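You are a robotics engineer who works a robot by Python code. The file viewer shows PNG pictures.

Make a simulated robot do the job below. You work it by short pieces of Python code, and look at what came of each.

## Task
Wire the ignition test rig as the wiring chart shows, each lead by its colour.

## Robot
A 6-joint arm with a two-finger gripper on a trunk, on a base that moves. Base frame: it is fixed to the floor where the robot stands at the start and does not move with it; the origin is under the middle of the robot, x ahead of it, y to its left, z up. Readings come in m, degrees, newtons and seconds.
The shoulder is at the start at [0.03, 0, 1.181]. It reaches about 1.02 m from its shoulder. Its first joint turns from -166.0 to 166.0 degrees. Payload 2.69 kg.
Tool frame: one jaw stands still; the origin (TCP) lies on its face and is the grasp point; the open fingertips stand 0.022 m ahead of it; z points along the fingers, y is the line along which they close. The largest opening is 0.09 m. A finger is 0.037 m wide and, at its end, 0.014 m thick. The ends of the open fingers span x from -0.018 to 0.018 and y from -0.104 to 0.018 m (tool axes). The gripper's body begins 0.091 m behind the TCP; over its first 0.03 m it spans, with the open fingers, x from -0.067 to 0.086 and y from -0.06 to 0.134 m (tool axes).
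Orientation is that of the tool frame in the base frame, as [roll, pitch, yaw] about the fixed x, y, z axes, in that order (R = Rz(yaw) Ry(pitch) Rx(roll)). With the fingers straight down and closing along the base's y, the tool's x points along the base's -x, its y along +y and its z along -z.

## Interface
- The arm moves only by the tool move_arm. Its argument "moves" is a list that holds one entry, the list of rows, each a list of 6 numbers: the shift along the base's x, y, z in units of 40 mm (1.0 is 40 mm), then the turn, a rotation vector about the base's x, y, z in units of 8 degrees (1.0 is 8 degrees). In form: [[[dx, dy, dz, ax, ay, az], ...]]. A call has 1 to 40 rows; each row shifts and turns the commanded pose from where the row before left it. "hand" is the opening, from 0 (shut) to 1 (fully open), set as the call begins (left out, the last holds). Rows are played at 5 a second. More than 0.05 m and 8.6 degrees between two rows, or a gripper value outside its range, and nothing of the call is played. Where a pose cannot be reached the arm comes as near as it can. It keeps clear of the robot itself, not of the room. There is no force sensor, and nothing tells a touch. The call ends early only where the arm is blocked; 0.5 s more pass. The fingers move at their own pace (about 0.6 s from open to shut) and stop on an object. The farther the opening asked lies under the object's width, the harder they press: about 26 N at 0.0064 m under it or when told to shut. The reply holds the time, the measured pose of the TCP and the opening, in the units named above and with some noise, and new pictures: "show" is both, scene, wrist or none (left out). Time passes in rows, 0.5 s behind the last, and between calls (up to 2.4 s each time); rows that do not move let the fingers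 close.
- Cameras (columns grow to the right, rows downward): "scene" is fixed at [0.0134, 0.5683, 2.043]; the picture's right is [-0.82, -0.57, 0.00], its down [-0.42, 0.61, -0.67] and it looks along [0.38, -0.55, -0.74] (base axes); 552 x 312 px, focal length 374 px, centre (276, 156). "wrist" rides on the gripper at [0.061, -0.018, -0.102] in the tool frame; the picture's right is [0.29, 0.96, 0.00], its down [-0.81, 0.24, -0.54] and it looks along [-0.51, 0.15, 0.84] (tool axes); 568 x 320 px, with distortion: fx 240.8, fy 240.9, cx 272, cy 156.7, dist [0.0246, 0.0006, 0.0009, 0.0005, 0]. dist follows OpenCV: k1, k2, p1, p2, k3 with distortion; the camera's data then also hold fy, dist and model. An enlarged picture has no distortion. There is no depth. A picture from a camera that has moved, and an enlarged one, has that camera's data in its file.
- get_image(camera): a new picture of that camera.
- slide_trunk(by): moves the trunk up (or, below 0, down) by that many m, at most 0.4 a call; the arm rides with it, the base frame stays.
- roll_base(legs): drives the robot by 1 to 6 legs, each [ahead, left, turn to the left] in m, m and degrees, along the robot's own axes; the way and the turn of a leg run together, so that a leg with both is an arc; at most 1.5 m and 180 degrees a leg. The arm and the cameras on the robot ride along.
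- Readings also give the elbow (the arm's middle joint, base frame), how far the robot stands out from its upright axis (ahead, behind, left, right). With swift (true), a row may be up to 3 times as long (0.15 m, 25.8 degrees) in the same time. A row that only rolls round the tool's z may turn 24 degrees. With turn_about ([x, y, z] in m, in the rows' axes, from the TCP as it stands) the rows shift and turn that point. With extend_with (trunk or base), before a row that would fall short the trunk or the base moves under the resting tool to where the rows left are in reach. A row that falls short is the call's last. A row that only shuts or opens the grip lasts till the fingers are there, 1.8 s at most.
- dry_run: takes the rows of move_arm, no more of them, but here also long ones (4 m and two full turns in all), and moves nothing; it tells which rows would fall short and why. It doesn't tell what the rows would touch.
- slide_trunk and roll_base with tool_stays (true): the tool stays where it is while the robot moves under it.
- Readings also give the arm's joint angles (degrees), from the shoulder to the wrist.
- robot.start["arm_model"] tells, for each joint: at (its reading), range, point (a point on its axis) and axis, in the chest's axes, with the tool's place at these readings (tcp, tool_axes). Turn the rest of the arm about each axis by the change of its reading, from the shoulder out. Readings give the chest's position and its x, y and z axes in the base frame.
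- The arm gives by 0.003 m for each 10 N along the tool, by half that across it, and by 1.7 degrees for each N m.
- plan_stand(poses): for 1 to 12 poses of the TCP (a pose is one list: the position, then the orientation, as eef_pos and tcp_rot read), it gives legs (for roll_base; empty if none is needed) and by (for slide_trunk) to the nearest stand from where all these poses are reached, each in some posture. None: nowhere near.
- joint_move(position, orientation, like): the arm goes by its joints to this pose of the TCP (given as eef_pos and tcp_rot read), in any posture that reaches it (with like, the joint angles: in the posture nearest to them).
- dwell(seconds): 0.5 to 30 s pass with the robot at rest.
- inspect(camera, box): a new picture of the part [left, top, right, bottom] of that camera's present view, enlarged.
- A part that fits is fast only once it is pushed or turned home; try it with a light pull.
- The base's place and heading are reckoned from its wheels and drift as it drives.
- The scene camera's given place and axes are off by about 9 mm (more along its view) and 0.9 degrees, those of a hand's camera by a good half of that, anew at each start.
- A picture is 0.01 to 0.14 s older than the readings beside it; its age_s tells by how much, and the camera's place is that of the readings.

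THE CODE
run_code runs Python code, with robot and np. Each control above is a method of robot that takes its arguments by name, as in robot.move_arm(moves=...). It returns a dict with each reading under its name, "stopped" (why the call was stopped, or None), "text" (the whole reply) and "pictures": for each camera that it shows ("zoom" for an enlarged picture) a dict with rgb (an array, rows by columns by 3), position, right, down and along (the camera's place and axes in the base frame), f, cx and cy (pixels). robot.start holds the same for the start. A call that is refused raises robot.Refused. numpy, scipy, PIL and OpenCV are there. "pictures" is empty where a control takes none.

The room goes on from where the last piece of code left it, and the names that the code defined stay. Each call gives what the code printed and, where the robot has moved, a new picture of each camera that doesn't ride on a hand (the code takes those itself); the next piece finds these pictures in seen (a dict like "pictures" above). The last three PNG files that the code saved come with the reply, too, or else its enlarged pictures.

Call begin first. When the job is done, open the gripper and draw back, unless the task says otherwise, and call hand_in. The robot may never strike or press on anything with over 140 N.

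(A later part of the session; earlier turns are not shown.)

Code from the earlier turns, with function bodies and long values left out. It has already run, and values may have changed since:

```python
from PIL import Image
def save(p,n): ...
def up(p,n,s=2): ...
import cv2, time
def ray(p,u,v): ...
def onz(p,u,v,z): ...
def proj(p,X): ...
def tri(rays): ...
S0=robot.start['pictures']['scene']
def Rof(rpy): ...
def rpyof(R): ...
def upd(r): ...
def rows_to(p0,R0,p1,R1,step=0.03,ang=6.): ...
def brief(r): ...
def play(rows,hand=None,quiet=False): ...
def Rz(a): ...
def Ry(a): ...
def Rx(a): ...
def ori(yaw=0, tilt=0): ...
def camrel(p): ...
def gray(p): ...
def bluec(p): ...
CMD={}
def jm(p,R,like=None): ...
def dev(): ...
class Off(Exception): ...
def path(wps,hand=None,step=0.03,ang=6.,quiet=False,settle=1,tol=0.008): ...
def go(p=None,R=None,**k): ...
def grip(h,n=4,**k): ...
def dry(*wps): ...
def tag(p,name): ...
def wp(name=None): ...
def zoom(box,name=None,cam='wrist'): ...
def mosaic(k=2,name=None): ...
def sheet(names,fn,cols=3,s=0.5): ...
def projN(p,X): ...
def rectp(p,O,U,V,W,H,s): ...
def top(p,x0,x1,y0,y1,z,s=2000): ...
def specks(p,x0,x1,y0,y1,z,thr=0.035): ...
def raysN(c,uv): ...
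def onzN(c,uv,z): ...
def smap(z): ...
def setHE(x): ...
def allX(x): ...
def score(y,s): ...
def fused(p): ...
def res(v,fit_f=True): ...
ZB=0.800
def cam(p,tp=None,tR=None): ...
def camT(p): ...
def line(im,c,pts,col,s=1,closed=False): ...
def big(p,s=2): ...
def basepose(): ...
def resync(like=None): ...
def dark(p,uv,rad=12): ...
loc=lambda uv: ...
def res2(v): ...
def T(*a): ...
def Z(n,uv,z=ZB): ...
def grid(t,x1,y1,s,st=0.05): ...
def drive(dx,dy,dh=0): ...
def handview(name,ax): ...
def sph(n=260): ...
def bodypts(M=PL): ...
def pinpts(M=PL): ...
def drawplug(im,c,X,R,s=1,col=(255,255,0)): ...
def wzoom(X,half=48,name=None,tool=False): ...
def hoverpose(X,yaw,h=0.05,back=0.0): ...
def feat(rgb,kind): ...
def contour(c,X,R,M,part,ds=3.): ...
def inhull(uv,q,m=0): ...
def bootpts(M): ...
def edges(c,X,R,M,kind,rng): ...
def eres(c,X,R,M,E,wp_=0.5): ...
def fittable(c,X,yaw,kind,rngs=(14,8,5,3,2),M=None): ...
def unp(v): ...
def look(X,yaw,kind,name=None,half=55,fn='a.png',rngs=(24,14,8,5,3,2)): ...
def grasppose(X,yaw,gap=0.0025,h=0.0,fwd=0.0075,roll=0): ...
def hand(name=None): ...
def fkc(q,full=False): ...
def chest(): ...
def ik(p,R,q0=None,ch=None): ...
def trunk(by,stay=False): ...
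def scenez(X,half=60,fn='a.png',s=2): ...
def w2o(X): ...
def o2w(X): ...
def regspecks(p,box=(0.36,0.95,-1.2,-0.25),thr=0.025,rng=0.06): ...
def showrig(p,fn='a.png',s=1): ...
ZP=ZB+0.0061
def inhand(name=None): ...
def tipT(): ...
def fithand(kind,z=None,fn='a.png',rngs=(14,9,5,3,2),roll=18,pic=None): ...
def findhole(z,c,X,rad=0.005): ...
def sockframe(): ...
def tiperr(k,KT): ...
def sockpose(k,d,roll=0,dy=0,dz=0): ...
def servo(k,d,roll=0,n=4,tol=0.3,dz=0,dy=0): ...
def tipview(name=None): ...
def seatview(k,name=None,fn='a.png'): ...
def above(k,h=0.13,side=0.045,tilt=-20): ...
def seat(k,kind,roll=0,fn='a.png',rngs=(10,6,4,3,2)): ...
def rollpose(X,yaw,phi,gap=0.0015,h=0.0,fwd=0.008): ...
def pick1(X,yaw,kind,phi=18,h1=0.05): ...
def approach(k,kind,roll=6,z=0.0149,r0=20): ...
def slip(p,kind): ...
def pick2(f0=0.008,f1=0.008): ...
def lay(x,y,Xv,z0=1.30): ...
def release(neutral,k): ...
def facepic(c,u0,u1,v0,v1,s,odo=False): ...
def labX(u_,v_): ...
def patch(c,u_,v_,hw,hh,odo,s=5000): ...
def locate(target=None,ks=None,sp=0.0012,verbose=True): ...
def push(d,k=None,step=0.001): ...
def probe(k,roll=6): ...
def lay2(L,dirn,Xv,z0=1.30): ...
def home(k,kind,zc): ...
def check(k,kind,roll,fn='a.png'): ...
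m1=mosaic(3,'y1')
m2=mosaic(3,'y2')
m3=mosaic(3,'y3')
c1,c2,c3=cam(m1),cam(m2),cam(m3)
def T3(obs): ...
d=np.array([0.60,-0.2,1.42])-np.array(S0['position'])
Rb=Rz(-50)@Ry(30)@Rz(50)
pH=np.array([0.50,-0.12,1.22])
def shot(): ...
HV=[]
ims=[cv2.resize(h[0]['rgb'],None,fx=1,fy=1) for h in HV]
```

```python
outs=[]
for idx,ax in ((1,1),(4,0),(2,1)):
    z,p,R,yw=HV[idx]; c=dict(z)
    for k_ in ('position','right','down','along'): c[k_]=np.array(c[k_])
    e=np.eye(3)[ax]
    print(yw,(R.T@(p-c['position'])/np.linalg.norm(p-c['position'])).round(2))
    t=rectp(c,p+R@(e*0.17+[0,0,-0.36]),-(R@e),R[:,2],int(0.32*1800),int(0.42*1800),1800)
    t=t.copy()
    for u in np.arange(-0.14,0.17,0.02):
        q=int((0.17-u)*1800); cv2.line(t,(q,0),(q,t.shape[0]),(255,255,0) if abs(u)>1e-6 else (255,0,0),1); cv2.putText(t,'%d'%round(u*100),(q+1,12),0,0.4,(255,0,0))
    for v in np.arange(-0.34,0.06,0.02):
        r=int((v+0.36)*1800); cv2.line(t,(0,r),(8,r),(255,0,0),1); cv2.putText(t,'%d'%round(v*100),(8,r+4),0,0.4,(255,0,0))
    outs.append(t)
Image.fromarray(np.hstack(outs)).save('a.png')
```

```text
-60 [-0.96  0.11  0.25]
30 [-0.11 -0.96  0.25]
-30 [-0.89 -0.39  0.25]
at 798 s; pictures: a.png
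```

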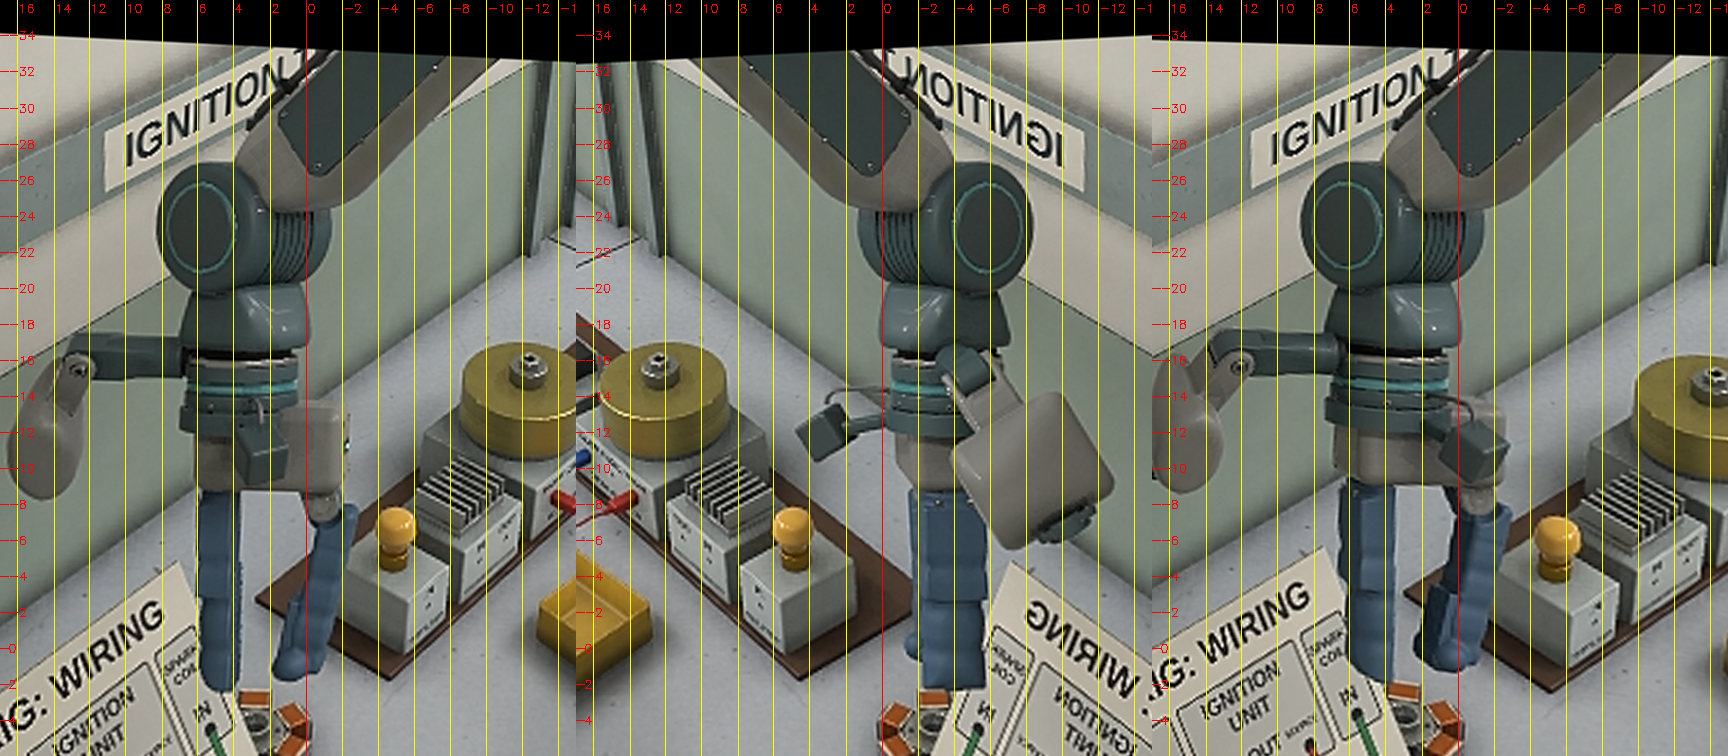

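```python
print(onzN(c2,np.array([[1256,158.]]),ZB),onzN(c3,np.array([[1273,405.],[1478,200]]),ZB), T3([(c2,(1076,338)),(c3,(1273,405))]))
def boxp(lo,hi,s=0.008):
    g=np.stack(np.meshgrid(*[np.linspace(a,b,max(2,int((b-a)/s)+1)) for a,b in zip(lo,hi)],indexing='ij'),-1)
    k=np.ones(g.shape[:3],bool); k[1:-1,1:-1,1:-1]=False; return g[k]
def cylp(r,z0,z1): return np.array([[r*np.cos(a),r*np.sin(a),z] for a in np.linspace(0,6.28,24) for z in np.linspace(z0,z1,6)])
HP={'side':boxp([-0.075,0.09,-0.14],[0.015,0.133,-0.076]),'sidearm':boxp([-0.035,0,-0.178],[0.018,0.11,-0.14]),'hous':boxp([-0.025,-0.066,-0.135],[0.025,0.03,-0.088]),
    'cam':boxp([0.03,-0.035,-0.14],[0.09,0.0,-0.098]),'fing':boxp([-0.019,-0.066,-0.09],[0.019,0.025,-0.04]),'flange':cylp(0.038,-0.2,-0.12)}
def quad(a,b,c,d,n=(50,30)):
    a,b,c,d=map(np.array,(a,b,c,d)); u,v=np.meshgrid(np.linspace(0,1,n[0]),np.linspace(0,1,n[1])); u=u.reshape(-1,1);v=v.reshape(-1,1)
    return (a*(1-u)+b*u)*(1-v)+(d*(1-u)+c*u)*v
from scipy.spatial import cKDTree
wx=lambda y:0.9465+0.03*(y+0.32)
OB={'board':quad([0.6895,-0.285,1.062],[0.702,0.133,1.066],[0.555,0.137,0.8],[0.542,-0.281,0.8],(90,60)),
 'strut1':quad([0.721,-0.206,0.8],[0.68,-0.205,1.04],[0.68,-0.205,1.04],[0.55,-0.2,0.8],(50,30)),
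 'strut2':quad([0.729,0.055,0.8],[0.688,0.055,1.04],[0.688,0.055,1.04],[0.56,0.06,0.8],(50,30)),
 'wall':quad([wx(-0.7),-0.7,0.8],[wx(0.2),0.2,0.8],[wx(0.2),0.2,1.7],[wx(-0.7),-0.7,1.7],(120,120)),
 'post':boxp([0.938,-0.12,0.8],[0.955,-0.09,1.4],0.005),
 'rail':quad([wx(-0.7)-0.018,-0.7,1.165],[wx(0.2)-0.018,0.2,1.165],[wx(0.2)-0.018,0.2,1.28],[wx(-0.7)-0.018,-0.7,1.28],(150,20))}
OT={k:cKDTree(v) for k,v in OB.items()}
def clear(p,R,q0=None,ch=None,n=4):
    q,e=ik(p,R,q0,ch); cp,cR=chest() if ch is None else (np.array(ch[:3],float),np.eye(3)); pts=fkc(q,True)[2]@cR.T+cp; o=[]
    for k,t in OT.items():
        for h,v in HP.items(): o.append((t.query(p+v@R.T)[0].min(),h,k))
        o.append((t.query(pts[5])[0]-0.05,'wrist',k)); o.append((t.query(np.linspace(pts[4],pts[5],30))[0].min()-0.045,'fore',k))
    o.sort(); return q,e,[(int(a*1e3),b,c) for a,b,c in o[:n]]
XY=np.array([0.8123,-0.141,ZP])
for yw,ph,h,dx in [(20,5,0.35,0),(30,5,0.2,0.01),(30,5,0.14,0.01),(30,5,0.1,0.01),(30,5,0.05,0.01),(55,10,0.04,0.01),(77,15,0.05,0.01),(77,15,0.02,0),(77,15,0,0),(77,17,0,0)]:
    p,R=rollpose(XY+[dx,0,0],yw,ph,0,h,0); print(yw,ph,h,*clear(p,R))
p,R=rollpose(XY,-103,12,0,0); print(clear(p,R))
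```

```text
[[0.5505 0.1456 0.8   ]] [[0.7301 0.0563 0.8   ]
 [0.5462 0.1376 0.8   ]] (array([0.7292, 0.055 , 0.8017]), [0.9, 0.9])
20 5 0.35 [-22.7  47.    0.   75.9   6.1  56.9  -0.5] 0.0 [(72, 'hous', 'rail'), (75, 'wrist', 'post'), (78, 'fing', 'rail'), (80, 'fore', 'post')]
30 5 0.2 [-22.4  61.4   0.   72.6   7.   46.7 -12.3] 0.0 [(53, 'wrist', 'rail'), (54, 'hous', 'rail'), (58, 'fore', 'rail'), (63, 'wrist', 'post')]
30 5 0.14 [-22.4  67.7   0.   69.9   7.4  43.1 -13. ] 0.0 [(47, 'side', 'board'), (53, 'wrist', 'rail'), (53, 'cam', 'board'), (58, 'fore', 'rail')]
30 5 0.1 [-22.4  72.3   0.   67.2   7.7  41.4 -13.3] 0.0 [(49, 'side', 'board'), (53, 'wrist', 'rail'), (55, 'cam', 'board'), (58, 'fore', 'rail')]
30 5 0.05 [-22.4  78.4   0.   62.6   7.9  39.9 -13.6] 0.0 [(55, 'cam', 'strut1'), (61, 'sidearm', 'board'), (63, 'side', 'board'), (63, 'wrist', 'post')]
55 10 0.04 [-21.1  82.6   0.   54.8  11.3  48.7 -41.7] 0.0 [(43, 'side', 'board'), (45, 'wrist', 'post'), (45, 'hous', 'wall'), (48, 'wrist', 'wall')]
77 15 0.05 [-20.9  86.8   0.   43.8   9.6  62.2 -61.4] 0.0 [(18, 'wrist', 'post'), (22, 'wrist', 'wall'), (23, 'fore', 'post'), (25, 'hous', 'post')]
77 15 0.02 [-21.2  89.5   0.   43.2   9.8  60.  -61.5] 0.0 [(27, 'wrist', 'post'), (32, 'fore', 'post'), (32, 'wrist', 'wall'), (33, 'hous', 'post')]
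77 15 0 [-21.2  92.8   0.   39.1   9.8  60.8 -61.4] 0.0 [(27, 'wrist', 'post'), (32, 'fore', 'post'), (32, 'wrist', 'wall'), (32, 'hous', 'post')]
77 17 0 [-20.9  95.2   0.   34.2  10.5  65.1 -61.7] 0.0 [(21, 'wrist', 'post'), (24, 'wrist', 'wall'), (26, 'fore', 'post'), (29, 'fore', 'wall')]
(array([-27.1,  80.9,   0. ,  68.6, -20.3,  22.4, 148.5]), 0.0, [(18, 'fore', 'board'), (19, 'side', 'wall'), (25, 'side', 'post'), (26, 'wrist', 'board')])
at 798 s; pictures: none, as the robot has not moved
```

```python
go([0.62,-0.16,1.27],ori(40,0),settle=0,quiet=True)
go(*rollpose(XY+[0.005,0,0],30,5,0,0.40,0),hand=0.4,settle=1)
go(*rollpose(XY+[0.01,0,0],30,5,0,0.14,0),step=0.02,settle=3)
m=mosaic(3,'y4'); Image.fromarray(m['rgb']).save('b.png')
X,yaw=look(XY,-103,'col',half=70,fn='a.png'); print(X,yaw)
scenez(np.array([0.8,-0.14,1.05]),80,'c.png',2)
```

```text
t 802.9 cmd [ 0.8146 -0.1364  1.2219] dev mm [ 0.4 -2.1 -1.9] deg [-0.  -0.1  0.5] w 0.0354 q [-22.6, 44.3, 0.0, 72.7, 5.5, 63.4, -10.3]
t 806.3 cmd [ 0.8196 -0.1364  0.9619] dev mm [ 1.  -3.  -0.8] deg [-0.  -0.1  0.1] w 0.0354 q [-22.4, 67.2, 0.0, 70.7, 7.2, 42.7, -12.8]
plug [ 0.811  -0.1414  0.8061] -84.3 med 0.61 112 in tool mm [  9.9 -11.9 154.8]
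[ 0.8102 -0.1399  0.8061] -84.36612976906841
at 806 s; pictures: scene, b.png, a.png, c.png
```

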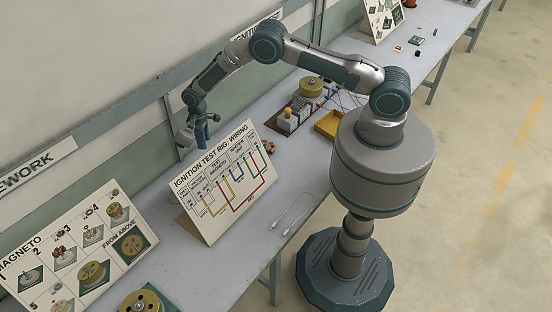

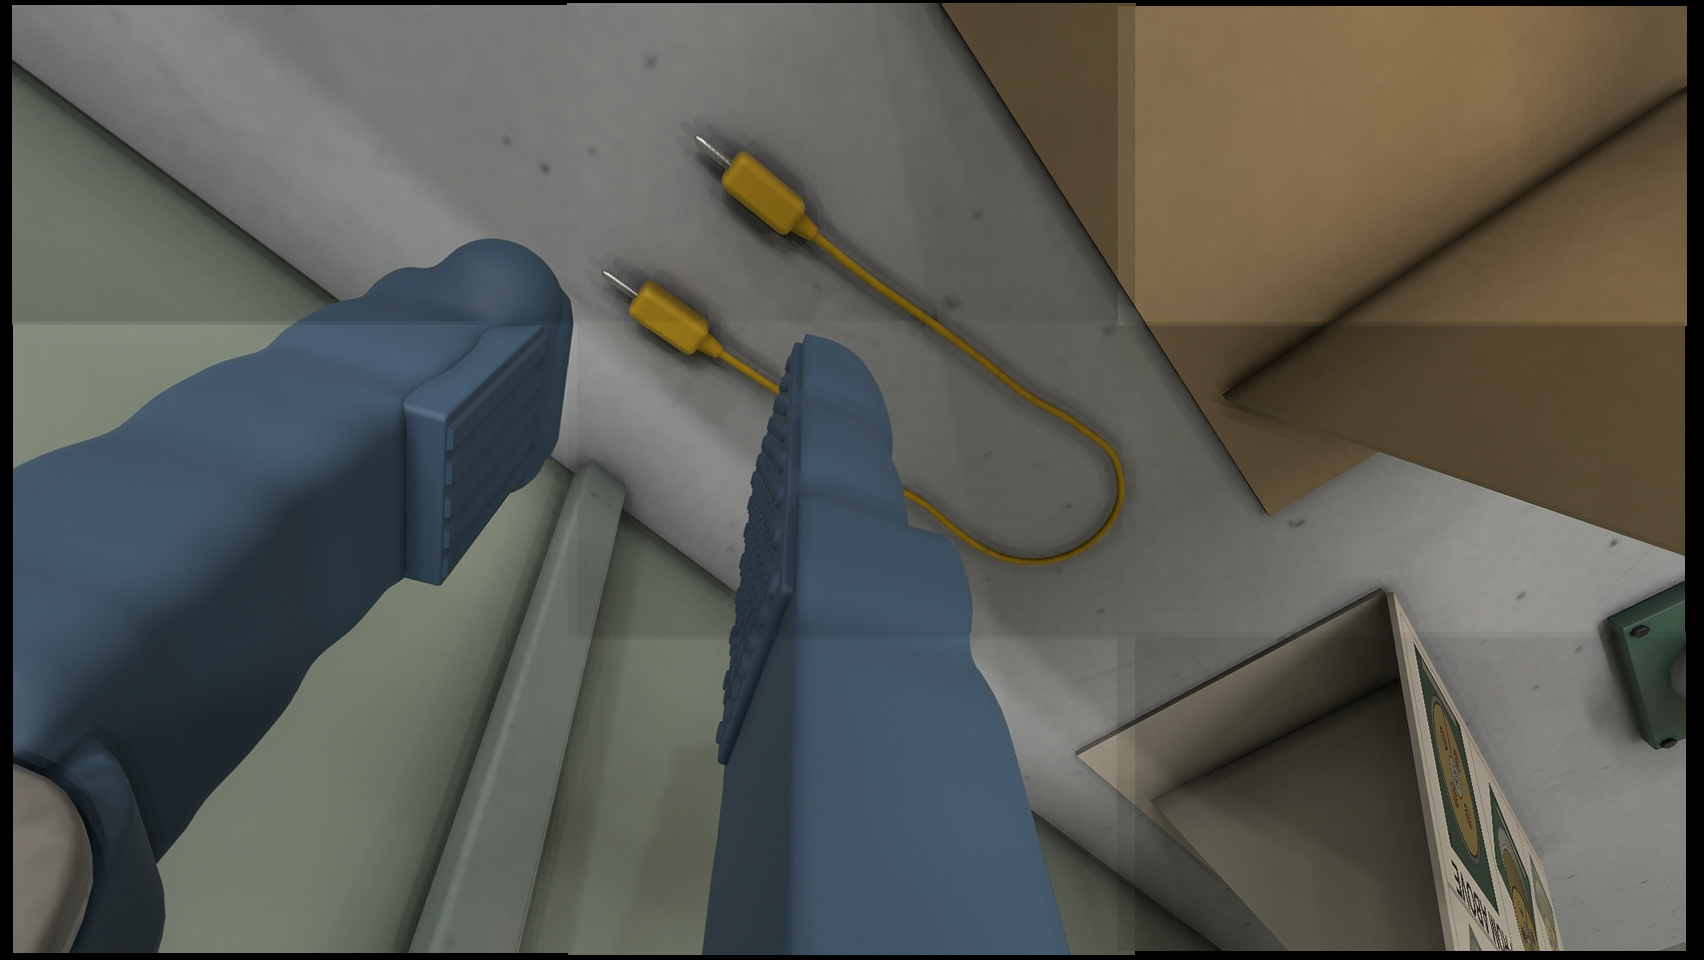

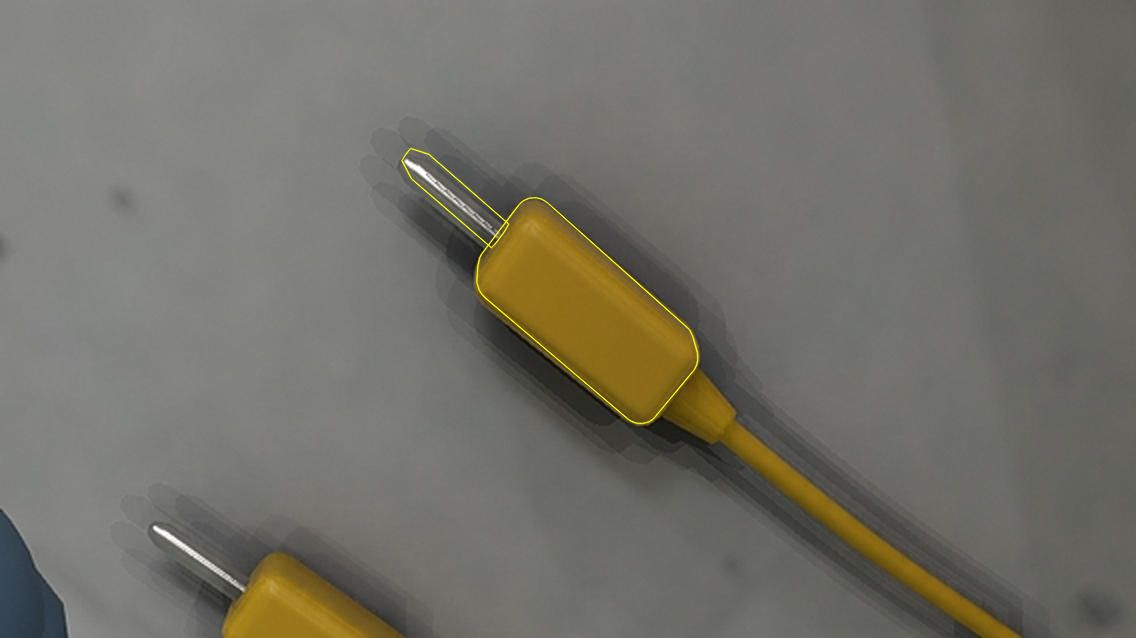

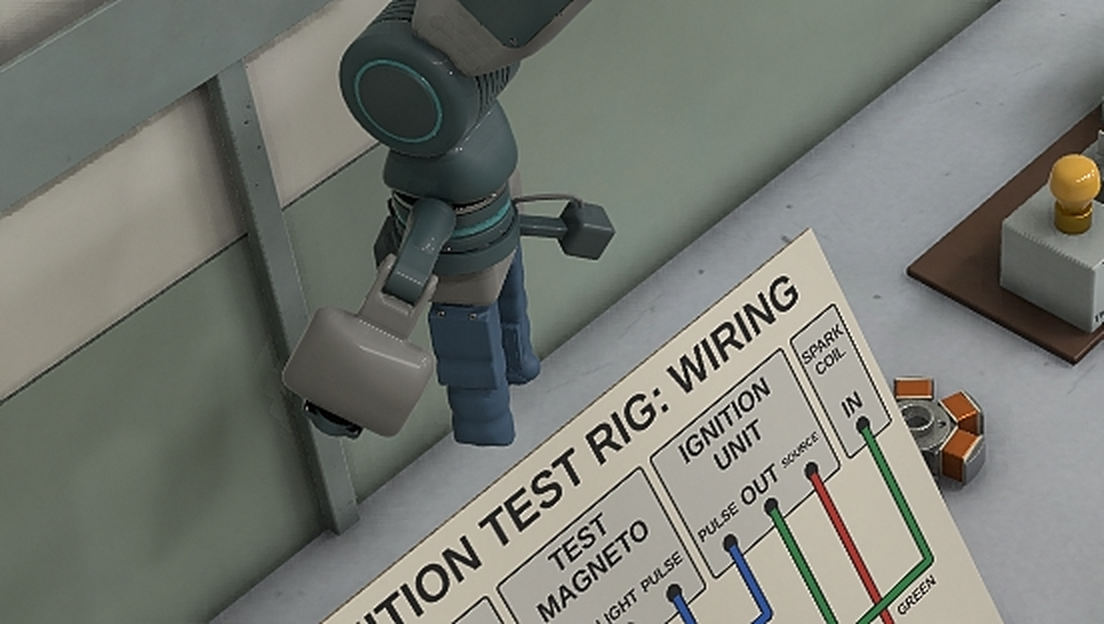

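```python
XY=np.array([0.8107,-0.141,ZP]); YR=95.7
seq=[(30,5,0.035,0.01),(50,8,0.03,0.01),(70,11,0.025,0.006),(85,13,0.02,0.003),(YR,15,0.02,0),(YR,15,0,0)]
for yw,ph,h,dx in seq:
    p,R=rollpose(XY+[dx,0,0],yw,ph,0,h,0); print(yw,ph,h,*clear(p,R))
if min(clear(*rollpose(XY+[dx,0,0],yw,ph,0,h,0))[2][0][0] for yw,ph,h,dx in seq)>20:
    path([rollpose(XY+[dx,0,0],yw,ph,0,h,0) for yw,ph,h,dx in seq[:-1]],hand=0.36,step=0.012,ang=4,settle=3)
    X,yaw=look(XY,-84.3,'col',half=75,fn='a.png'); print(X,yaw)
    scenez(np.array([0.8,-0.14,1.0]),80,'c.png',2)
```

```text
30 5 0.035 [-22.5  79.7   0.   62.1   8.1  38.9 -13.7] 0.0 [(51, 'cam', 'strut1'), (62, 'sidearm', 'board'), (64, 'wrist', 'post'), (69, 'side', 'board')]
50 8 0.03 [-21.7  82.    0.   57.6  10.2  44.4 -35.8] 0.0 [(49, 'side', 'board'), (50, 'sidearm', 'board'), (53, 'wrist', 'post'), (53, 'hous', 'wall')]
70 11 0.025 [-21.6  85.1   0.   51.5   9.4  51.8 -54.7] 0.0 [(39, 'wrist', 'post'), (39, 'side', 'board'), (41, 'hous', 'post'), (44, 'fore', 'post')]
85 13 0.02 [-22.1  88.1   0.   45.8   7.1  57.8 -67.2] 0.0 [(29, 'wrist', 'post'), (32, 'hous', 'post'), (34, 'fore', 'post'), (38, 'wrist', 'wall')]
95.7 15 0.02 [-22.7  90.3   0.   41.    5.   63.  -75.7] 0.0 [(21, 'wrist', 'post'), (26, 'fore', 'post'), (33, 'wrist', 'wall'), (33, 'hous', 'post')]
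95.7 15 0 [-22.7  93.8   0.   36.6   5.   63.9 -75.6] 0.0 [(21, 'wrist', 'post'), (26, 'fore', 'post'), (33, 'wrist', 'wall'), (33, 'hous', 'post')]
t 812.6 cmd [ 0.8069 -0.1414  0.8413] dev mm [ 2.1 -1.7 -2.3] deg [0.3 0.4 0. ] w 0.0328 q [-22.6, 91.1, 0.0, 39.5, 5.0, 64.1, -75.8]
plug [ 0.8091 -0.141   0.8061] -82.7 med 0.14 176 in tool mm [ -0.8 -10.3  32.4]
[ 0.8084 -0.1404  0.8061] -82.74214944952163
at 813 s; pictures: scene, a.png, c.png
```

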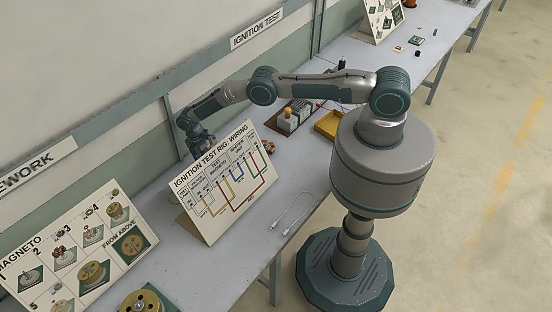

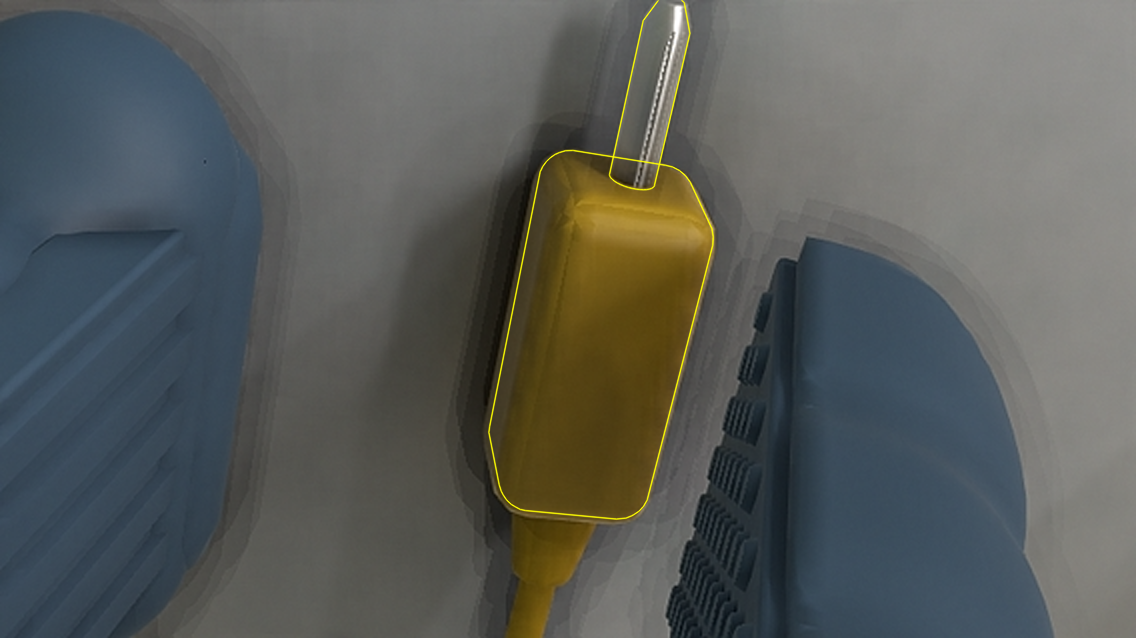

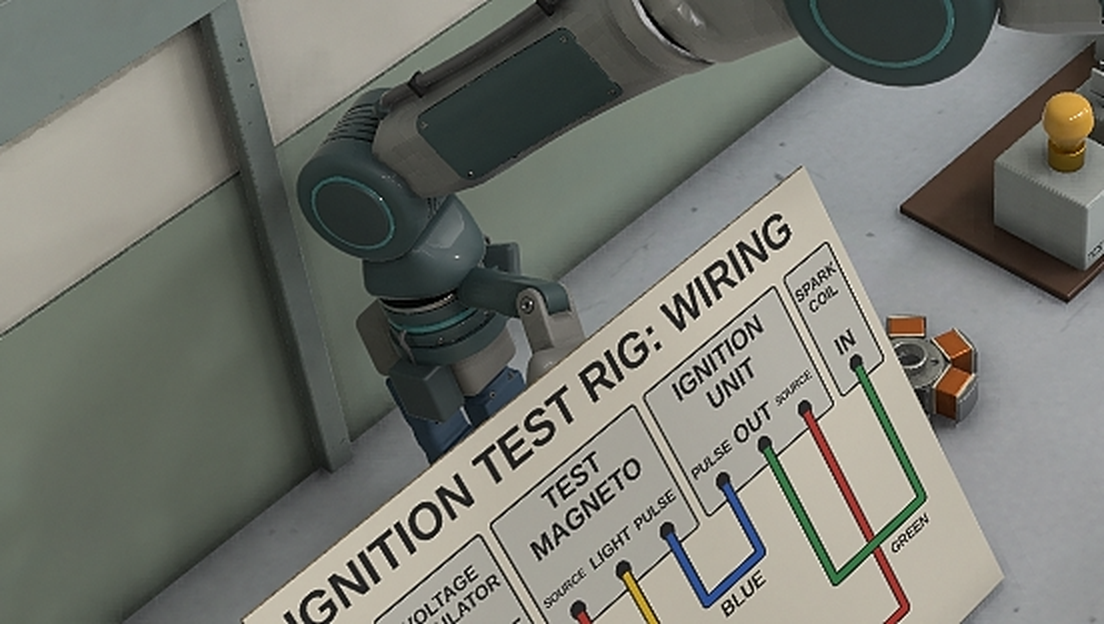

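```python
def pick2r(X,yaw,phi,kind,f=0.0):
    yh=yaw+180
    go(*rollpose(X,yh,phi,0.0015,0.018,f),hand=0.225,settle=2,step=0.005,quiet=True)
    go(*rollpose(X,yh,phi,0.001,0.005,f),settle=2,step=0.004)
    X2,y2=look(X,yaw,kind,half=75,fn=None,rngs=(12,8,5,3,2)); hand('g0')
    if np.linalg.norm(X2-X)<0.004: X=X2
    else: print('look rejected')
    go(*rollpose(X,yh,phi,-0.0003,0.004,f),settle=2,step=0.002,quiet=True)
    go(*rollpose(X,yh,phi,-0.0003,0.0,f),settle=2,step=0.002); hand('g1')
    grip(0.11,4,quiet=True); grip(0.05,3); hand('g2')
    go(CMD['p']+[0,0,0.015],step=0.005,settle=2); hand('g3')
    sheet(['g0','g1','g2','g3'],'a.png',2,1.5); return X
XYp=pick2r(np.array([0.8088,-0.1405,ZP]),-83.2,15,'col')
```

```text
t 814.6 cmd [ 0.804  -0.1411  0.8263] dev mm [-0.1 -1.9 -2.5] deg [0.2 0.3 0.1] w 0.0208 q [-22.8, 92.9, 0.0, 37.9, 4.7, 63.7, -76.8]
plug [ 0.8087 -0.1404  0.8061] -82.8 med 0.25 180 in tool mm [-0.9 -9.1 17.3]
t 816.2 cmd [ 0.8048 -0.1401  0.8213] dev mm [ 1.9 -1.9  0.7] deg [-0.1 -0.3  0.1] w 0.0196 q [-22.9, 93.5, 0.0, 36.8, 4.4, 63.7, -76.3]
t 818.4 cmd [ 0.8048 -0.1401  0.8213] dev mm [ 2.8 -1.7 -0.1] deg [-0.1 -0.   0.1] w 0.0122 q [-22.9, 94.1, 0.0, 35.8, 4.5, 64.4, -76.3]
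t 819.7 cmd [ 0.8048 -0.1401  0.8363] dev mm [ 0.9 -1.5 -2.4] deg [-0.2  0.1  0.1] w 0.0122 q [-22.9, 91.1, 0.0, 40.2, 4.6, 63.1, -76.4]
at 820 s; pictures: scene, a.png
```

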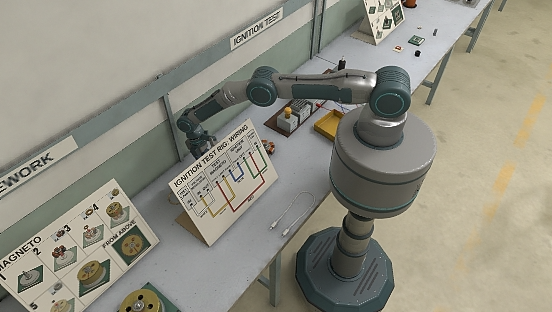

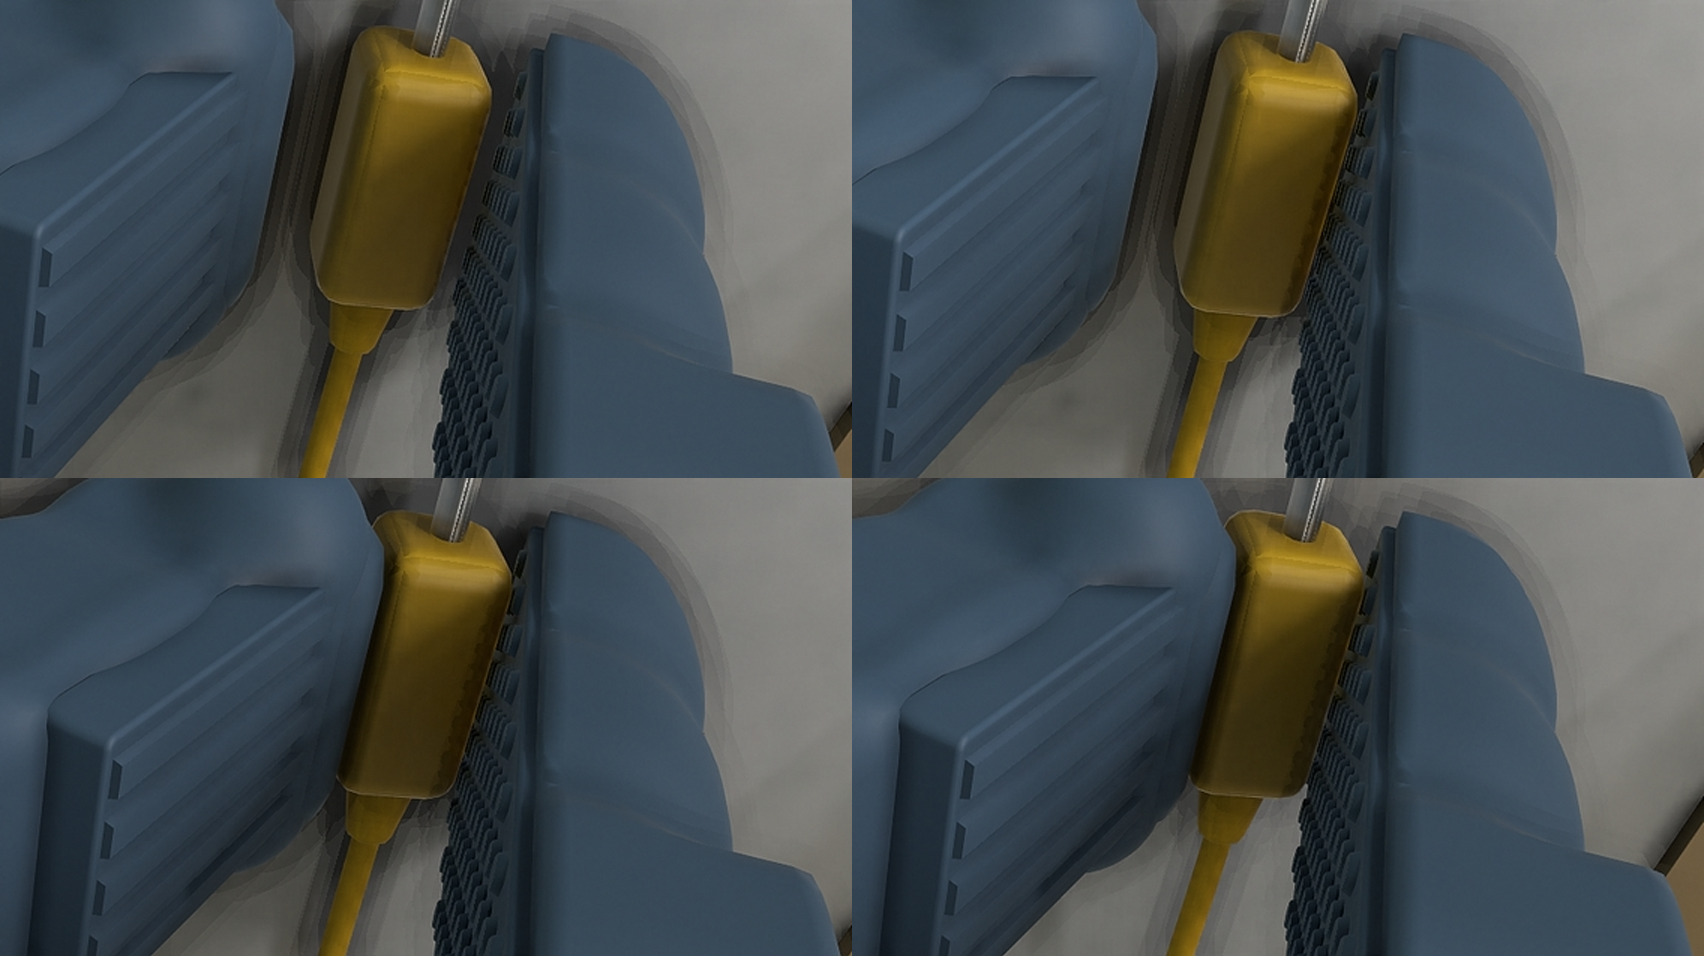

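```python
Lp=np.array([0.797,-0.415,ZP])
seq=[(XY+[0.003,0,0],85,13,0.022),(XY+[0.008,0,0],70,10,0.025),(XY+[0.015,0,0],50,6,0.03),(XY+[0.025,0,0],38,3,0.035),
     ([0.835,-0.2],38,3,0.035),([0.835,-0.26],38,3,0.035),([0.832,-0.32],38,3,0.035),([0.82,-0.375],50,6,0.035),([0.805,-0.405],75,11,0.03),(Lp,93,15,0.02)]
W=[rollpose(X_,yw,ph,0,h,0) for X_,yw,ph,h in seq]; cl=[clear(*w,n=2) for w in W]
for c_ in cl: print(*c_)
if min(c_[2][0][0] for c_ in cl)>20:
    path(W[:6],step=0.01,ang=4,settle=1); hand('g0')
    path(W[6:],step=0.01,ang=4,settle=3)
    m=mosaic(3,'y5'); Image.fromarray(m['rgb']).save('b.png')
```

```text
[-22.   87.6   0.   46.3   7.1  57.7 -67.3] 0.0 [(29, 'wrist', 'post'), (32, 'hous', 'post')]
[-21.7  84.7   0.   52.3   8.7  50.7 -54.2] 0.0 [(40, 'side', 'board'), (41, 'hous', 'post')]
[-22.1  81.9   0.   57.6   7.9  43.4 -33.7] 0.0 [(51, 'sidearm', 'board'), (51, 'side', 'board')]
[-22.7  81.3   0.   57.7   4.5  41.6 -18.6] 0.0 [(51, 'wrist', 'post'), (53, 'hous', 'wall')]
[-18.   78.6   0.   64.7   4.8  37.7 -23.8] 0.0 [(52, 'hous', 'wall'), (59, 'fing', 'wall')]
[-12.9  76.8   0.   69.4   5.   35.  -29.1] 0.0 [(51, 'hous', 'wall'), (57, 'fing', 'wall')]
[ -7.7  75.4   0.   73.2   5.1  32.8 -34.6] 0.0 [(43, 'side', 'strut1'), (52, 'hous', 'wall')]
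[ -2.   75.    0.   74.8   7.4  34.8 -54.1] 0.0 [(50, 'hous', 'wall'), (53, 'side', 'board')]
[  0.6  76.9   0.   71.5   4.4  42.2 -79. ] 0.0 [(49, 'wrist', 'wall'), (49, 'hous', 'wall')]
[  0.2  79.8   0.   67.   -0.9  48.  -92.5] 0.0 [(38, 'wrist', 'wall'), (43, 'fore', 'wall')]
t 826.1 cmd [ 0.8315 -0.2555  0.857 ] dev mm [ 0.5 -1.1 -2.7] deg [-0.1  0.   0. ] w 0.0122 q [-13.1, 76.9, 0.0, 69.4, 4.6, 34.9, -28.6]
t 832.5 cmd [ 0.7932 -0.4152  0.8413] dev mm [-0.2 -1.  -2.4] deg [0.1 0.3 0. ] w 0.0122 q [0.1, 79.9, 0.0, 67.0, -1.0, 48.0, -92.3]
at 832 s; pictures: scene, b.png
```

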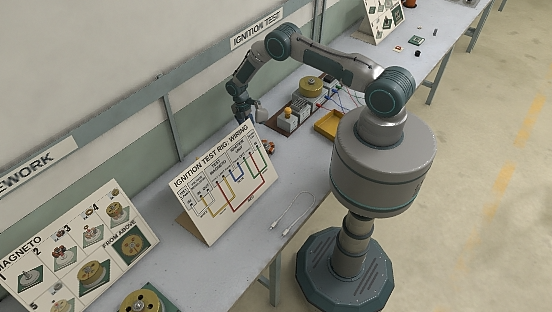

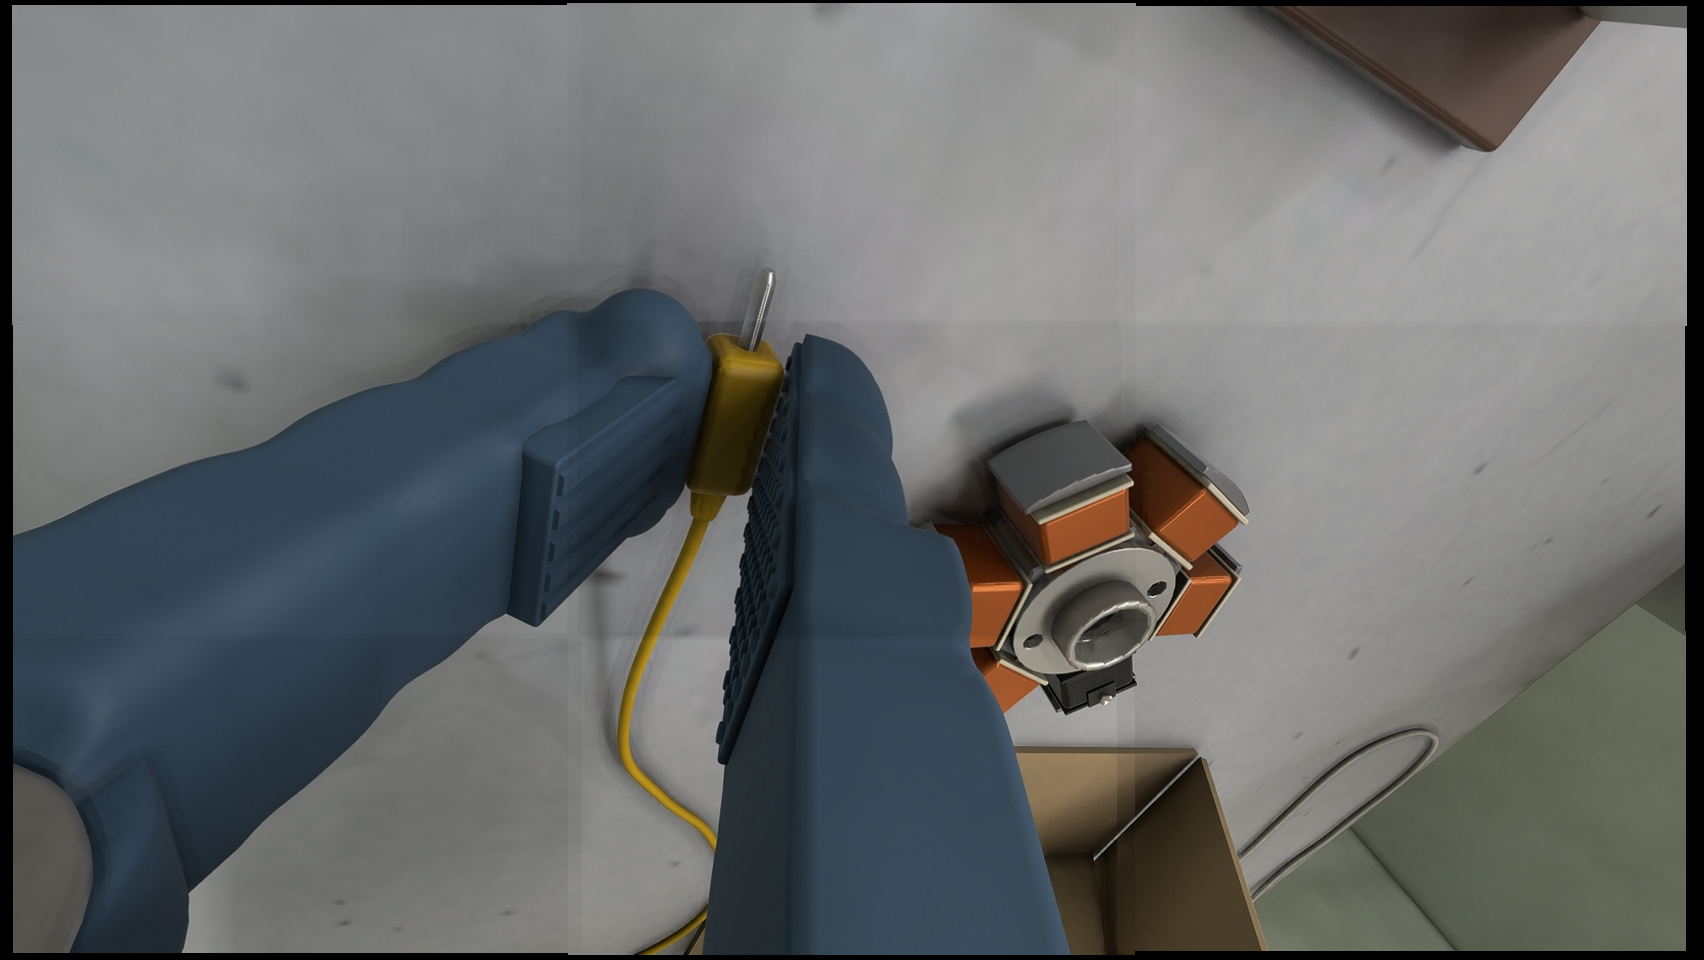

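```python
go(*rollpose(Lp,93,15,0,0.004,0),step=0.004,settle=1,quiet=True)
go(*rollpose(Lp,93,15,0,0.001,0),step=0.002,settle=3); grip(0.24,4); hand('g0')
go(*rollpose(Lp,93,15,0.002,0.003,0),step=0.002,settle=1,quiet=True)
go(*rollpose(Lp,93,15,0.002,0.05,0),step=0.01,settle=1,quiet=True)
go(*rollpose(Lp+[0.0,-0.02,0],80,5,0,0.16,0),hand=0.5,step=0.02,settle=3)
m=mosaic(3,'y6'); Image.fromarray(m['rgb']).save('b.png')
X,yaw=look(Lp,-87,'col',half=70,fn='a.png'); print(X,yaw)
```

```text
t 834.9 cmd [ 0.7932 -0.4152  0.8223] dev mm [-0.3 -1.2 -1.3] deg [-0.   0.3  0. ] w 0.0122 q [0.0, 82.3, 0.0, 64.8, -1.0, 47.8, -92.2]
t 836.1 cmd [ 0.7932 -0.4152  0.8223] dev mm [-0.2  0.2 -0.9] deg [-0.   0.2  0. ] w 0.0206 q [-0.1, 82.2, 0.0, 64.9, -1.0, 47.8, -92.1]
t 840.2 cmd [ 0.7917 -0.4341  0.9819] dev mm [ 1.5 -2.4 -1.8] deg [0.1 0.1 0.5] w 0.0447 q [2.6, 58.1, 0.0, 89.1, 1.2, 37.6, -84.0]
plug [ 0.7986 -0.415   0.8061] -91.9 med 0.4 127 in tool mm [-20.7 -18.4 174.1]
[ 0.7984 -0.4143  0.8061] -92.30777304943709
at 840 s; pictures: scene, b.png, a.png
```

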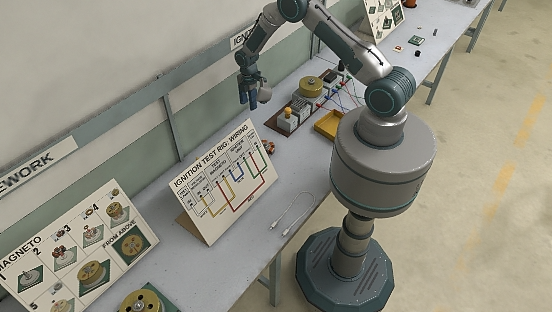

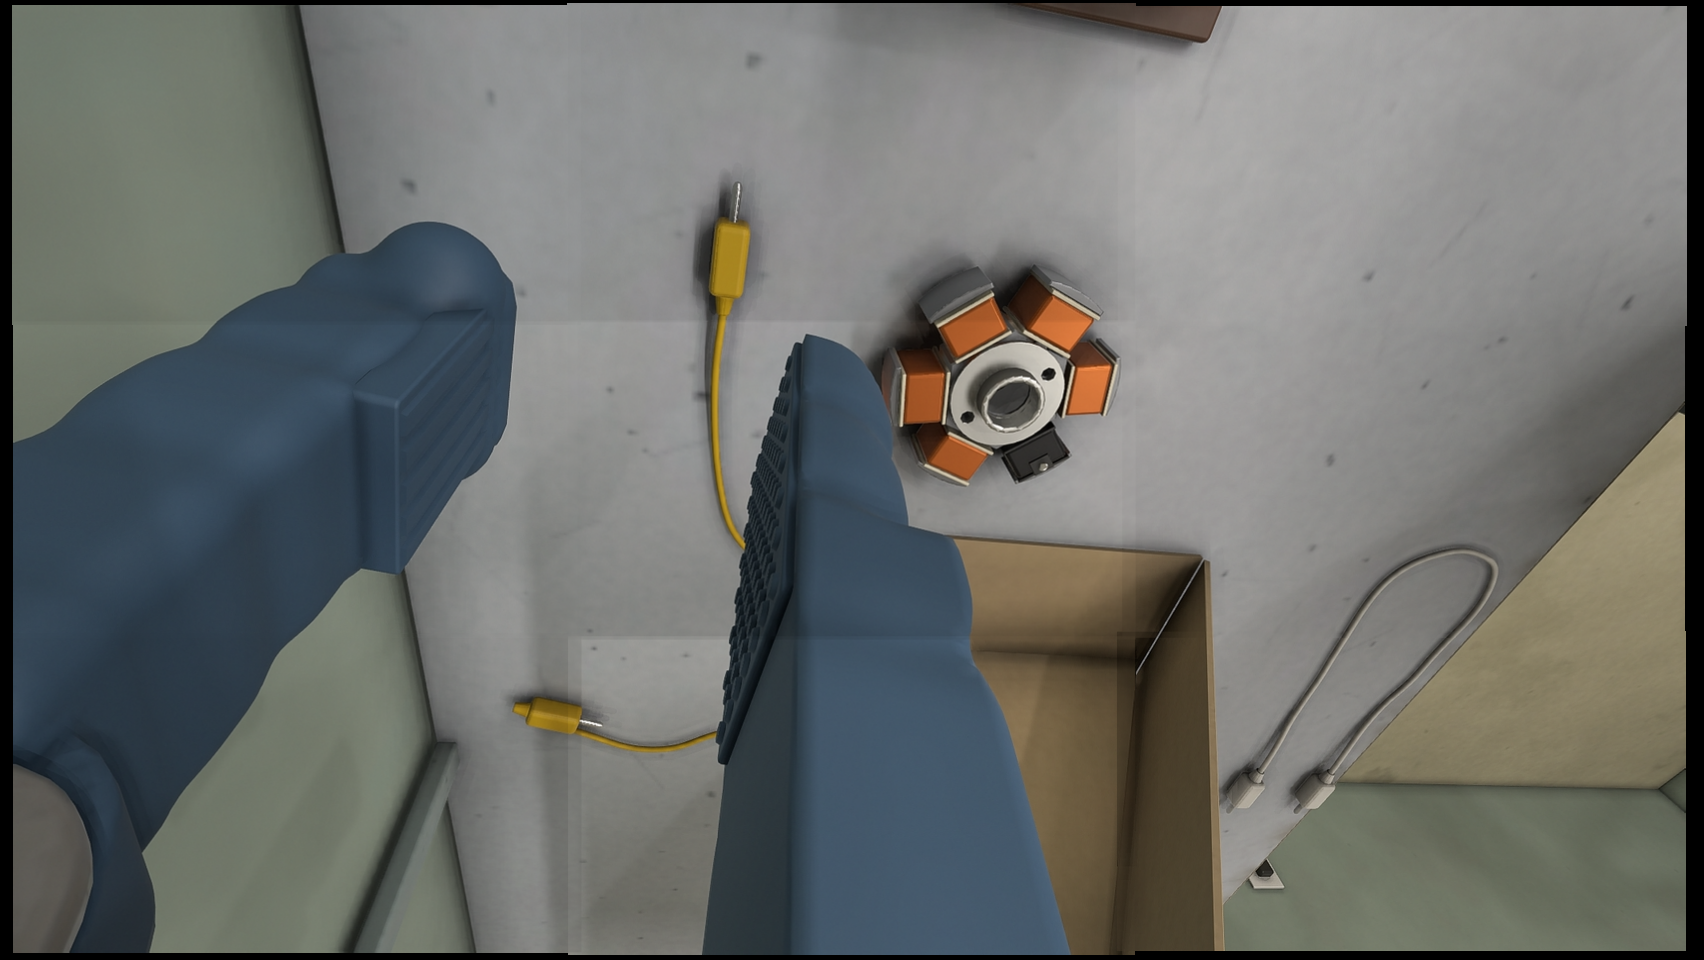

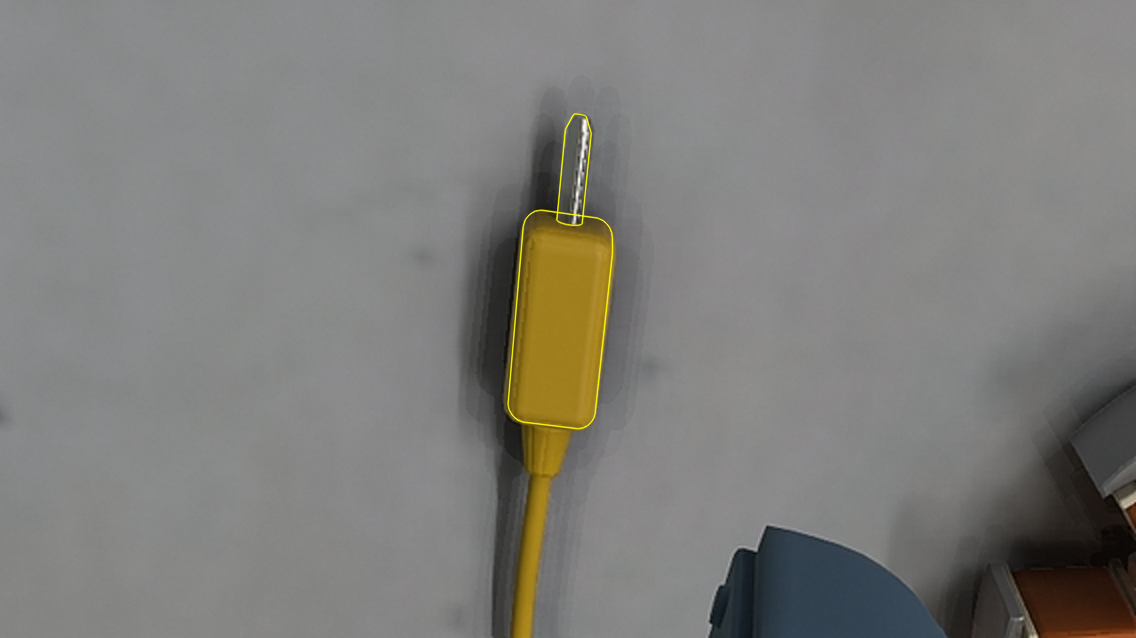

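```python
go([0.76,-0.46,1.12],ori(45,0),settle=1)
drive(-0.13,0.0)
XY2=np.array([0.7985,-0.4145,ZP])
seq=[(np.array([0.70,-0.46,1.10]),ori(0,0)),(np.array([0.70,-0.46,1.10]),ori(-50,0)),(np.array([0.72,-0.44,1.05]),ori(-92,0)),rollpose(XY2-[0.02,0,0],-92,16,0,0.12),rollpose(XY2,-92,17,0,0.05),rollpose(XY2,-92,17,0,0)]
for w in seq: print(*clear(*w,n=3))
```

```text
t 842.0 cmd [ 0.76 -0.46  1.12] dev mm [ 1.2  0.7 -1.2] deg [-0.3  0.3  0.2] w 0.0447 q [4.7, 38.6, 0.0, 102.3, -0.3, 39.1, -49.5]
[0.0457, -0.4137, 0.2] None [0.6283, -0.4574, 1.1172] [179.9, -0.3, -134.6]
t 844.4 p [0.6286, -0.4566, 1.1158] rpy [180.0, 0.0, -135.1] w 0.0447 q [4.8, 38.7, 0.0, 102.5, 0.2, 38.6, -49.5] stop None
[ 4.7 48.1  0.  86.4  0.1 45.4 -4.5] 0.0 [(121, 'side', 'board'), (151, 'side', 'rail'), (169, 'fing', 'board')]
[ 4.7 48.1  0.  86.4  0.1 45.4 45.5] 0.0 [(75, 'side', 'rail'), (93, 'side', 'wall'), (118, 'sidearm', 'rail')]
[ 2.8 55.   0.  81.3  0.1 43.6 89.4] 0.0 [(71, 'side', 'rail'), (89, 'side', 'wall'), (94, 'sidearm', 'rail')]
[-0.4 67.2  0.  77.3 -2.  19.4 94.6] 0.0 [(37, 'cam', 'board'), (54, 'side', 'wall'), (75, 'side', 'rail')]
[-0.4 77.5  0.  66.9 -2.3 18.5 94.8] 0.0 [(36, 'side', 'wall'), (75, 'cam', 'board'), (77, 'sidearm', 'wall')]
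[-0.4 84.2  0.  60.8 -2.4 18.  94.9] 0.0 [(36, 'side', 'wall'), (77, 'sidearm', 'wall'), (77, 'wrist', 'board')]
at 844 s; pictures: scene
```

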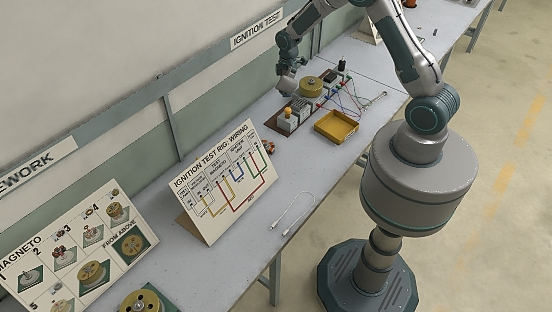

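```python
path(seq[:3],settle=0,quiet=True)
go(*rollpose(XY2+[-0.01,-0.03,0],-92,16,0,0.10),step=0.02,ang=5,settle=1,quiet=True)
pick1(XY2,-92,'col',phi=17)
```

```text
t 853.0 cmd [ 0.8023 -0.4066  0.871 ] dev mm [ 1.8 -0.5 -2.5] deg [-0.1  0.   0.1] w 0.0447 q [-0.6, 77.5, 0.0, 66.7, -3.0, 18.7, 95.5]
plug [ 0.7993 -0.4179  0.8061] -92.6 med 0.43 112 in tool mm [-11.1 -22.1  60.2]
t 854.5 cmd [ 0.8023 -0.4098  0.841 ] dev mm [2.3 0.6 0.9] deg [-0.1  0.2  0.2] w 0.0319 q [-0.4, 81.1, 0.0, 63.5, -3.4, 18.3, 96.2]
plug [ 0.8    -0.4187  0.8061] -92.8 med 0.4 170 in tool mm [ -9.  -13.5  33.2]
at 855 s; pictures: scene, a.png, b.png
```

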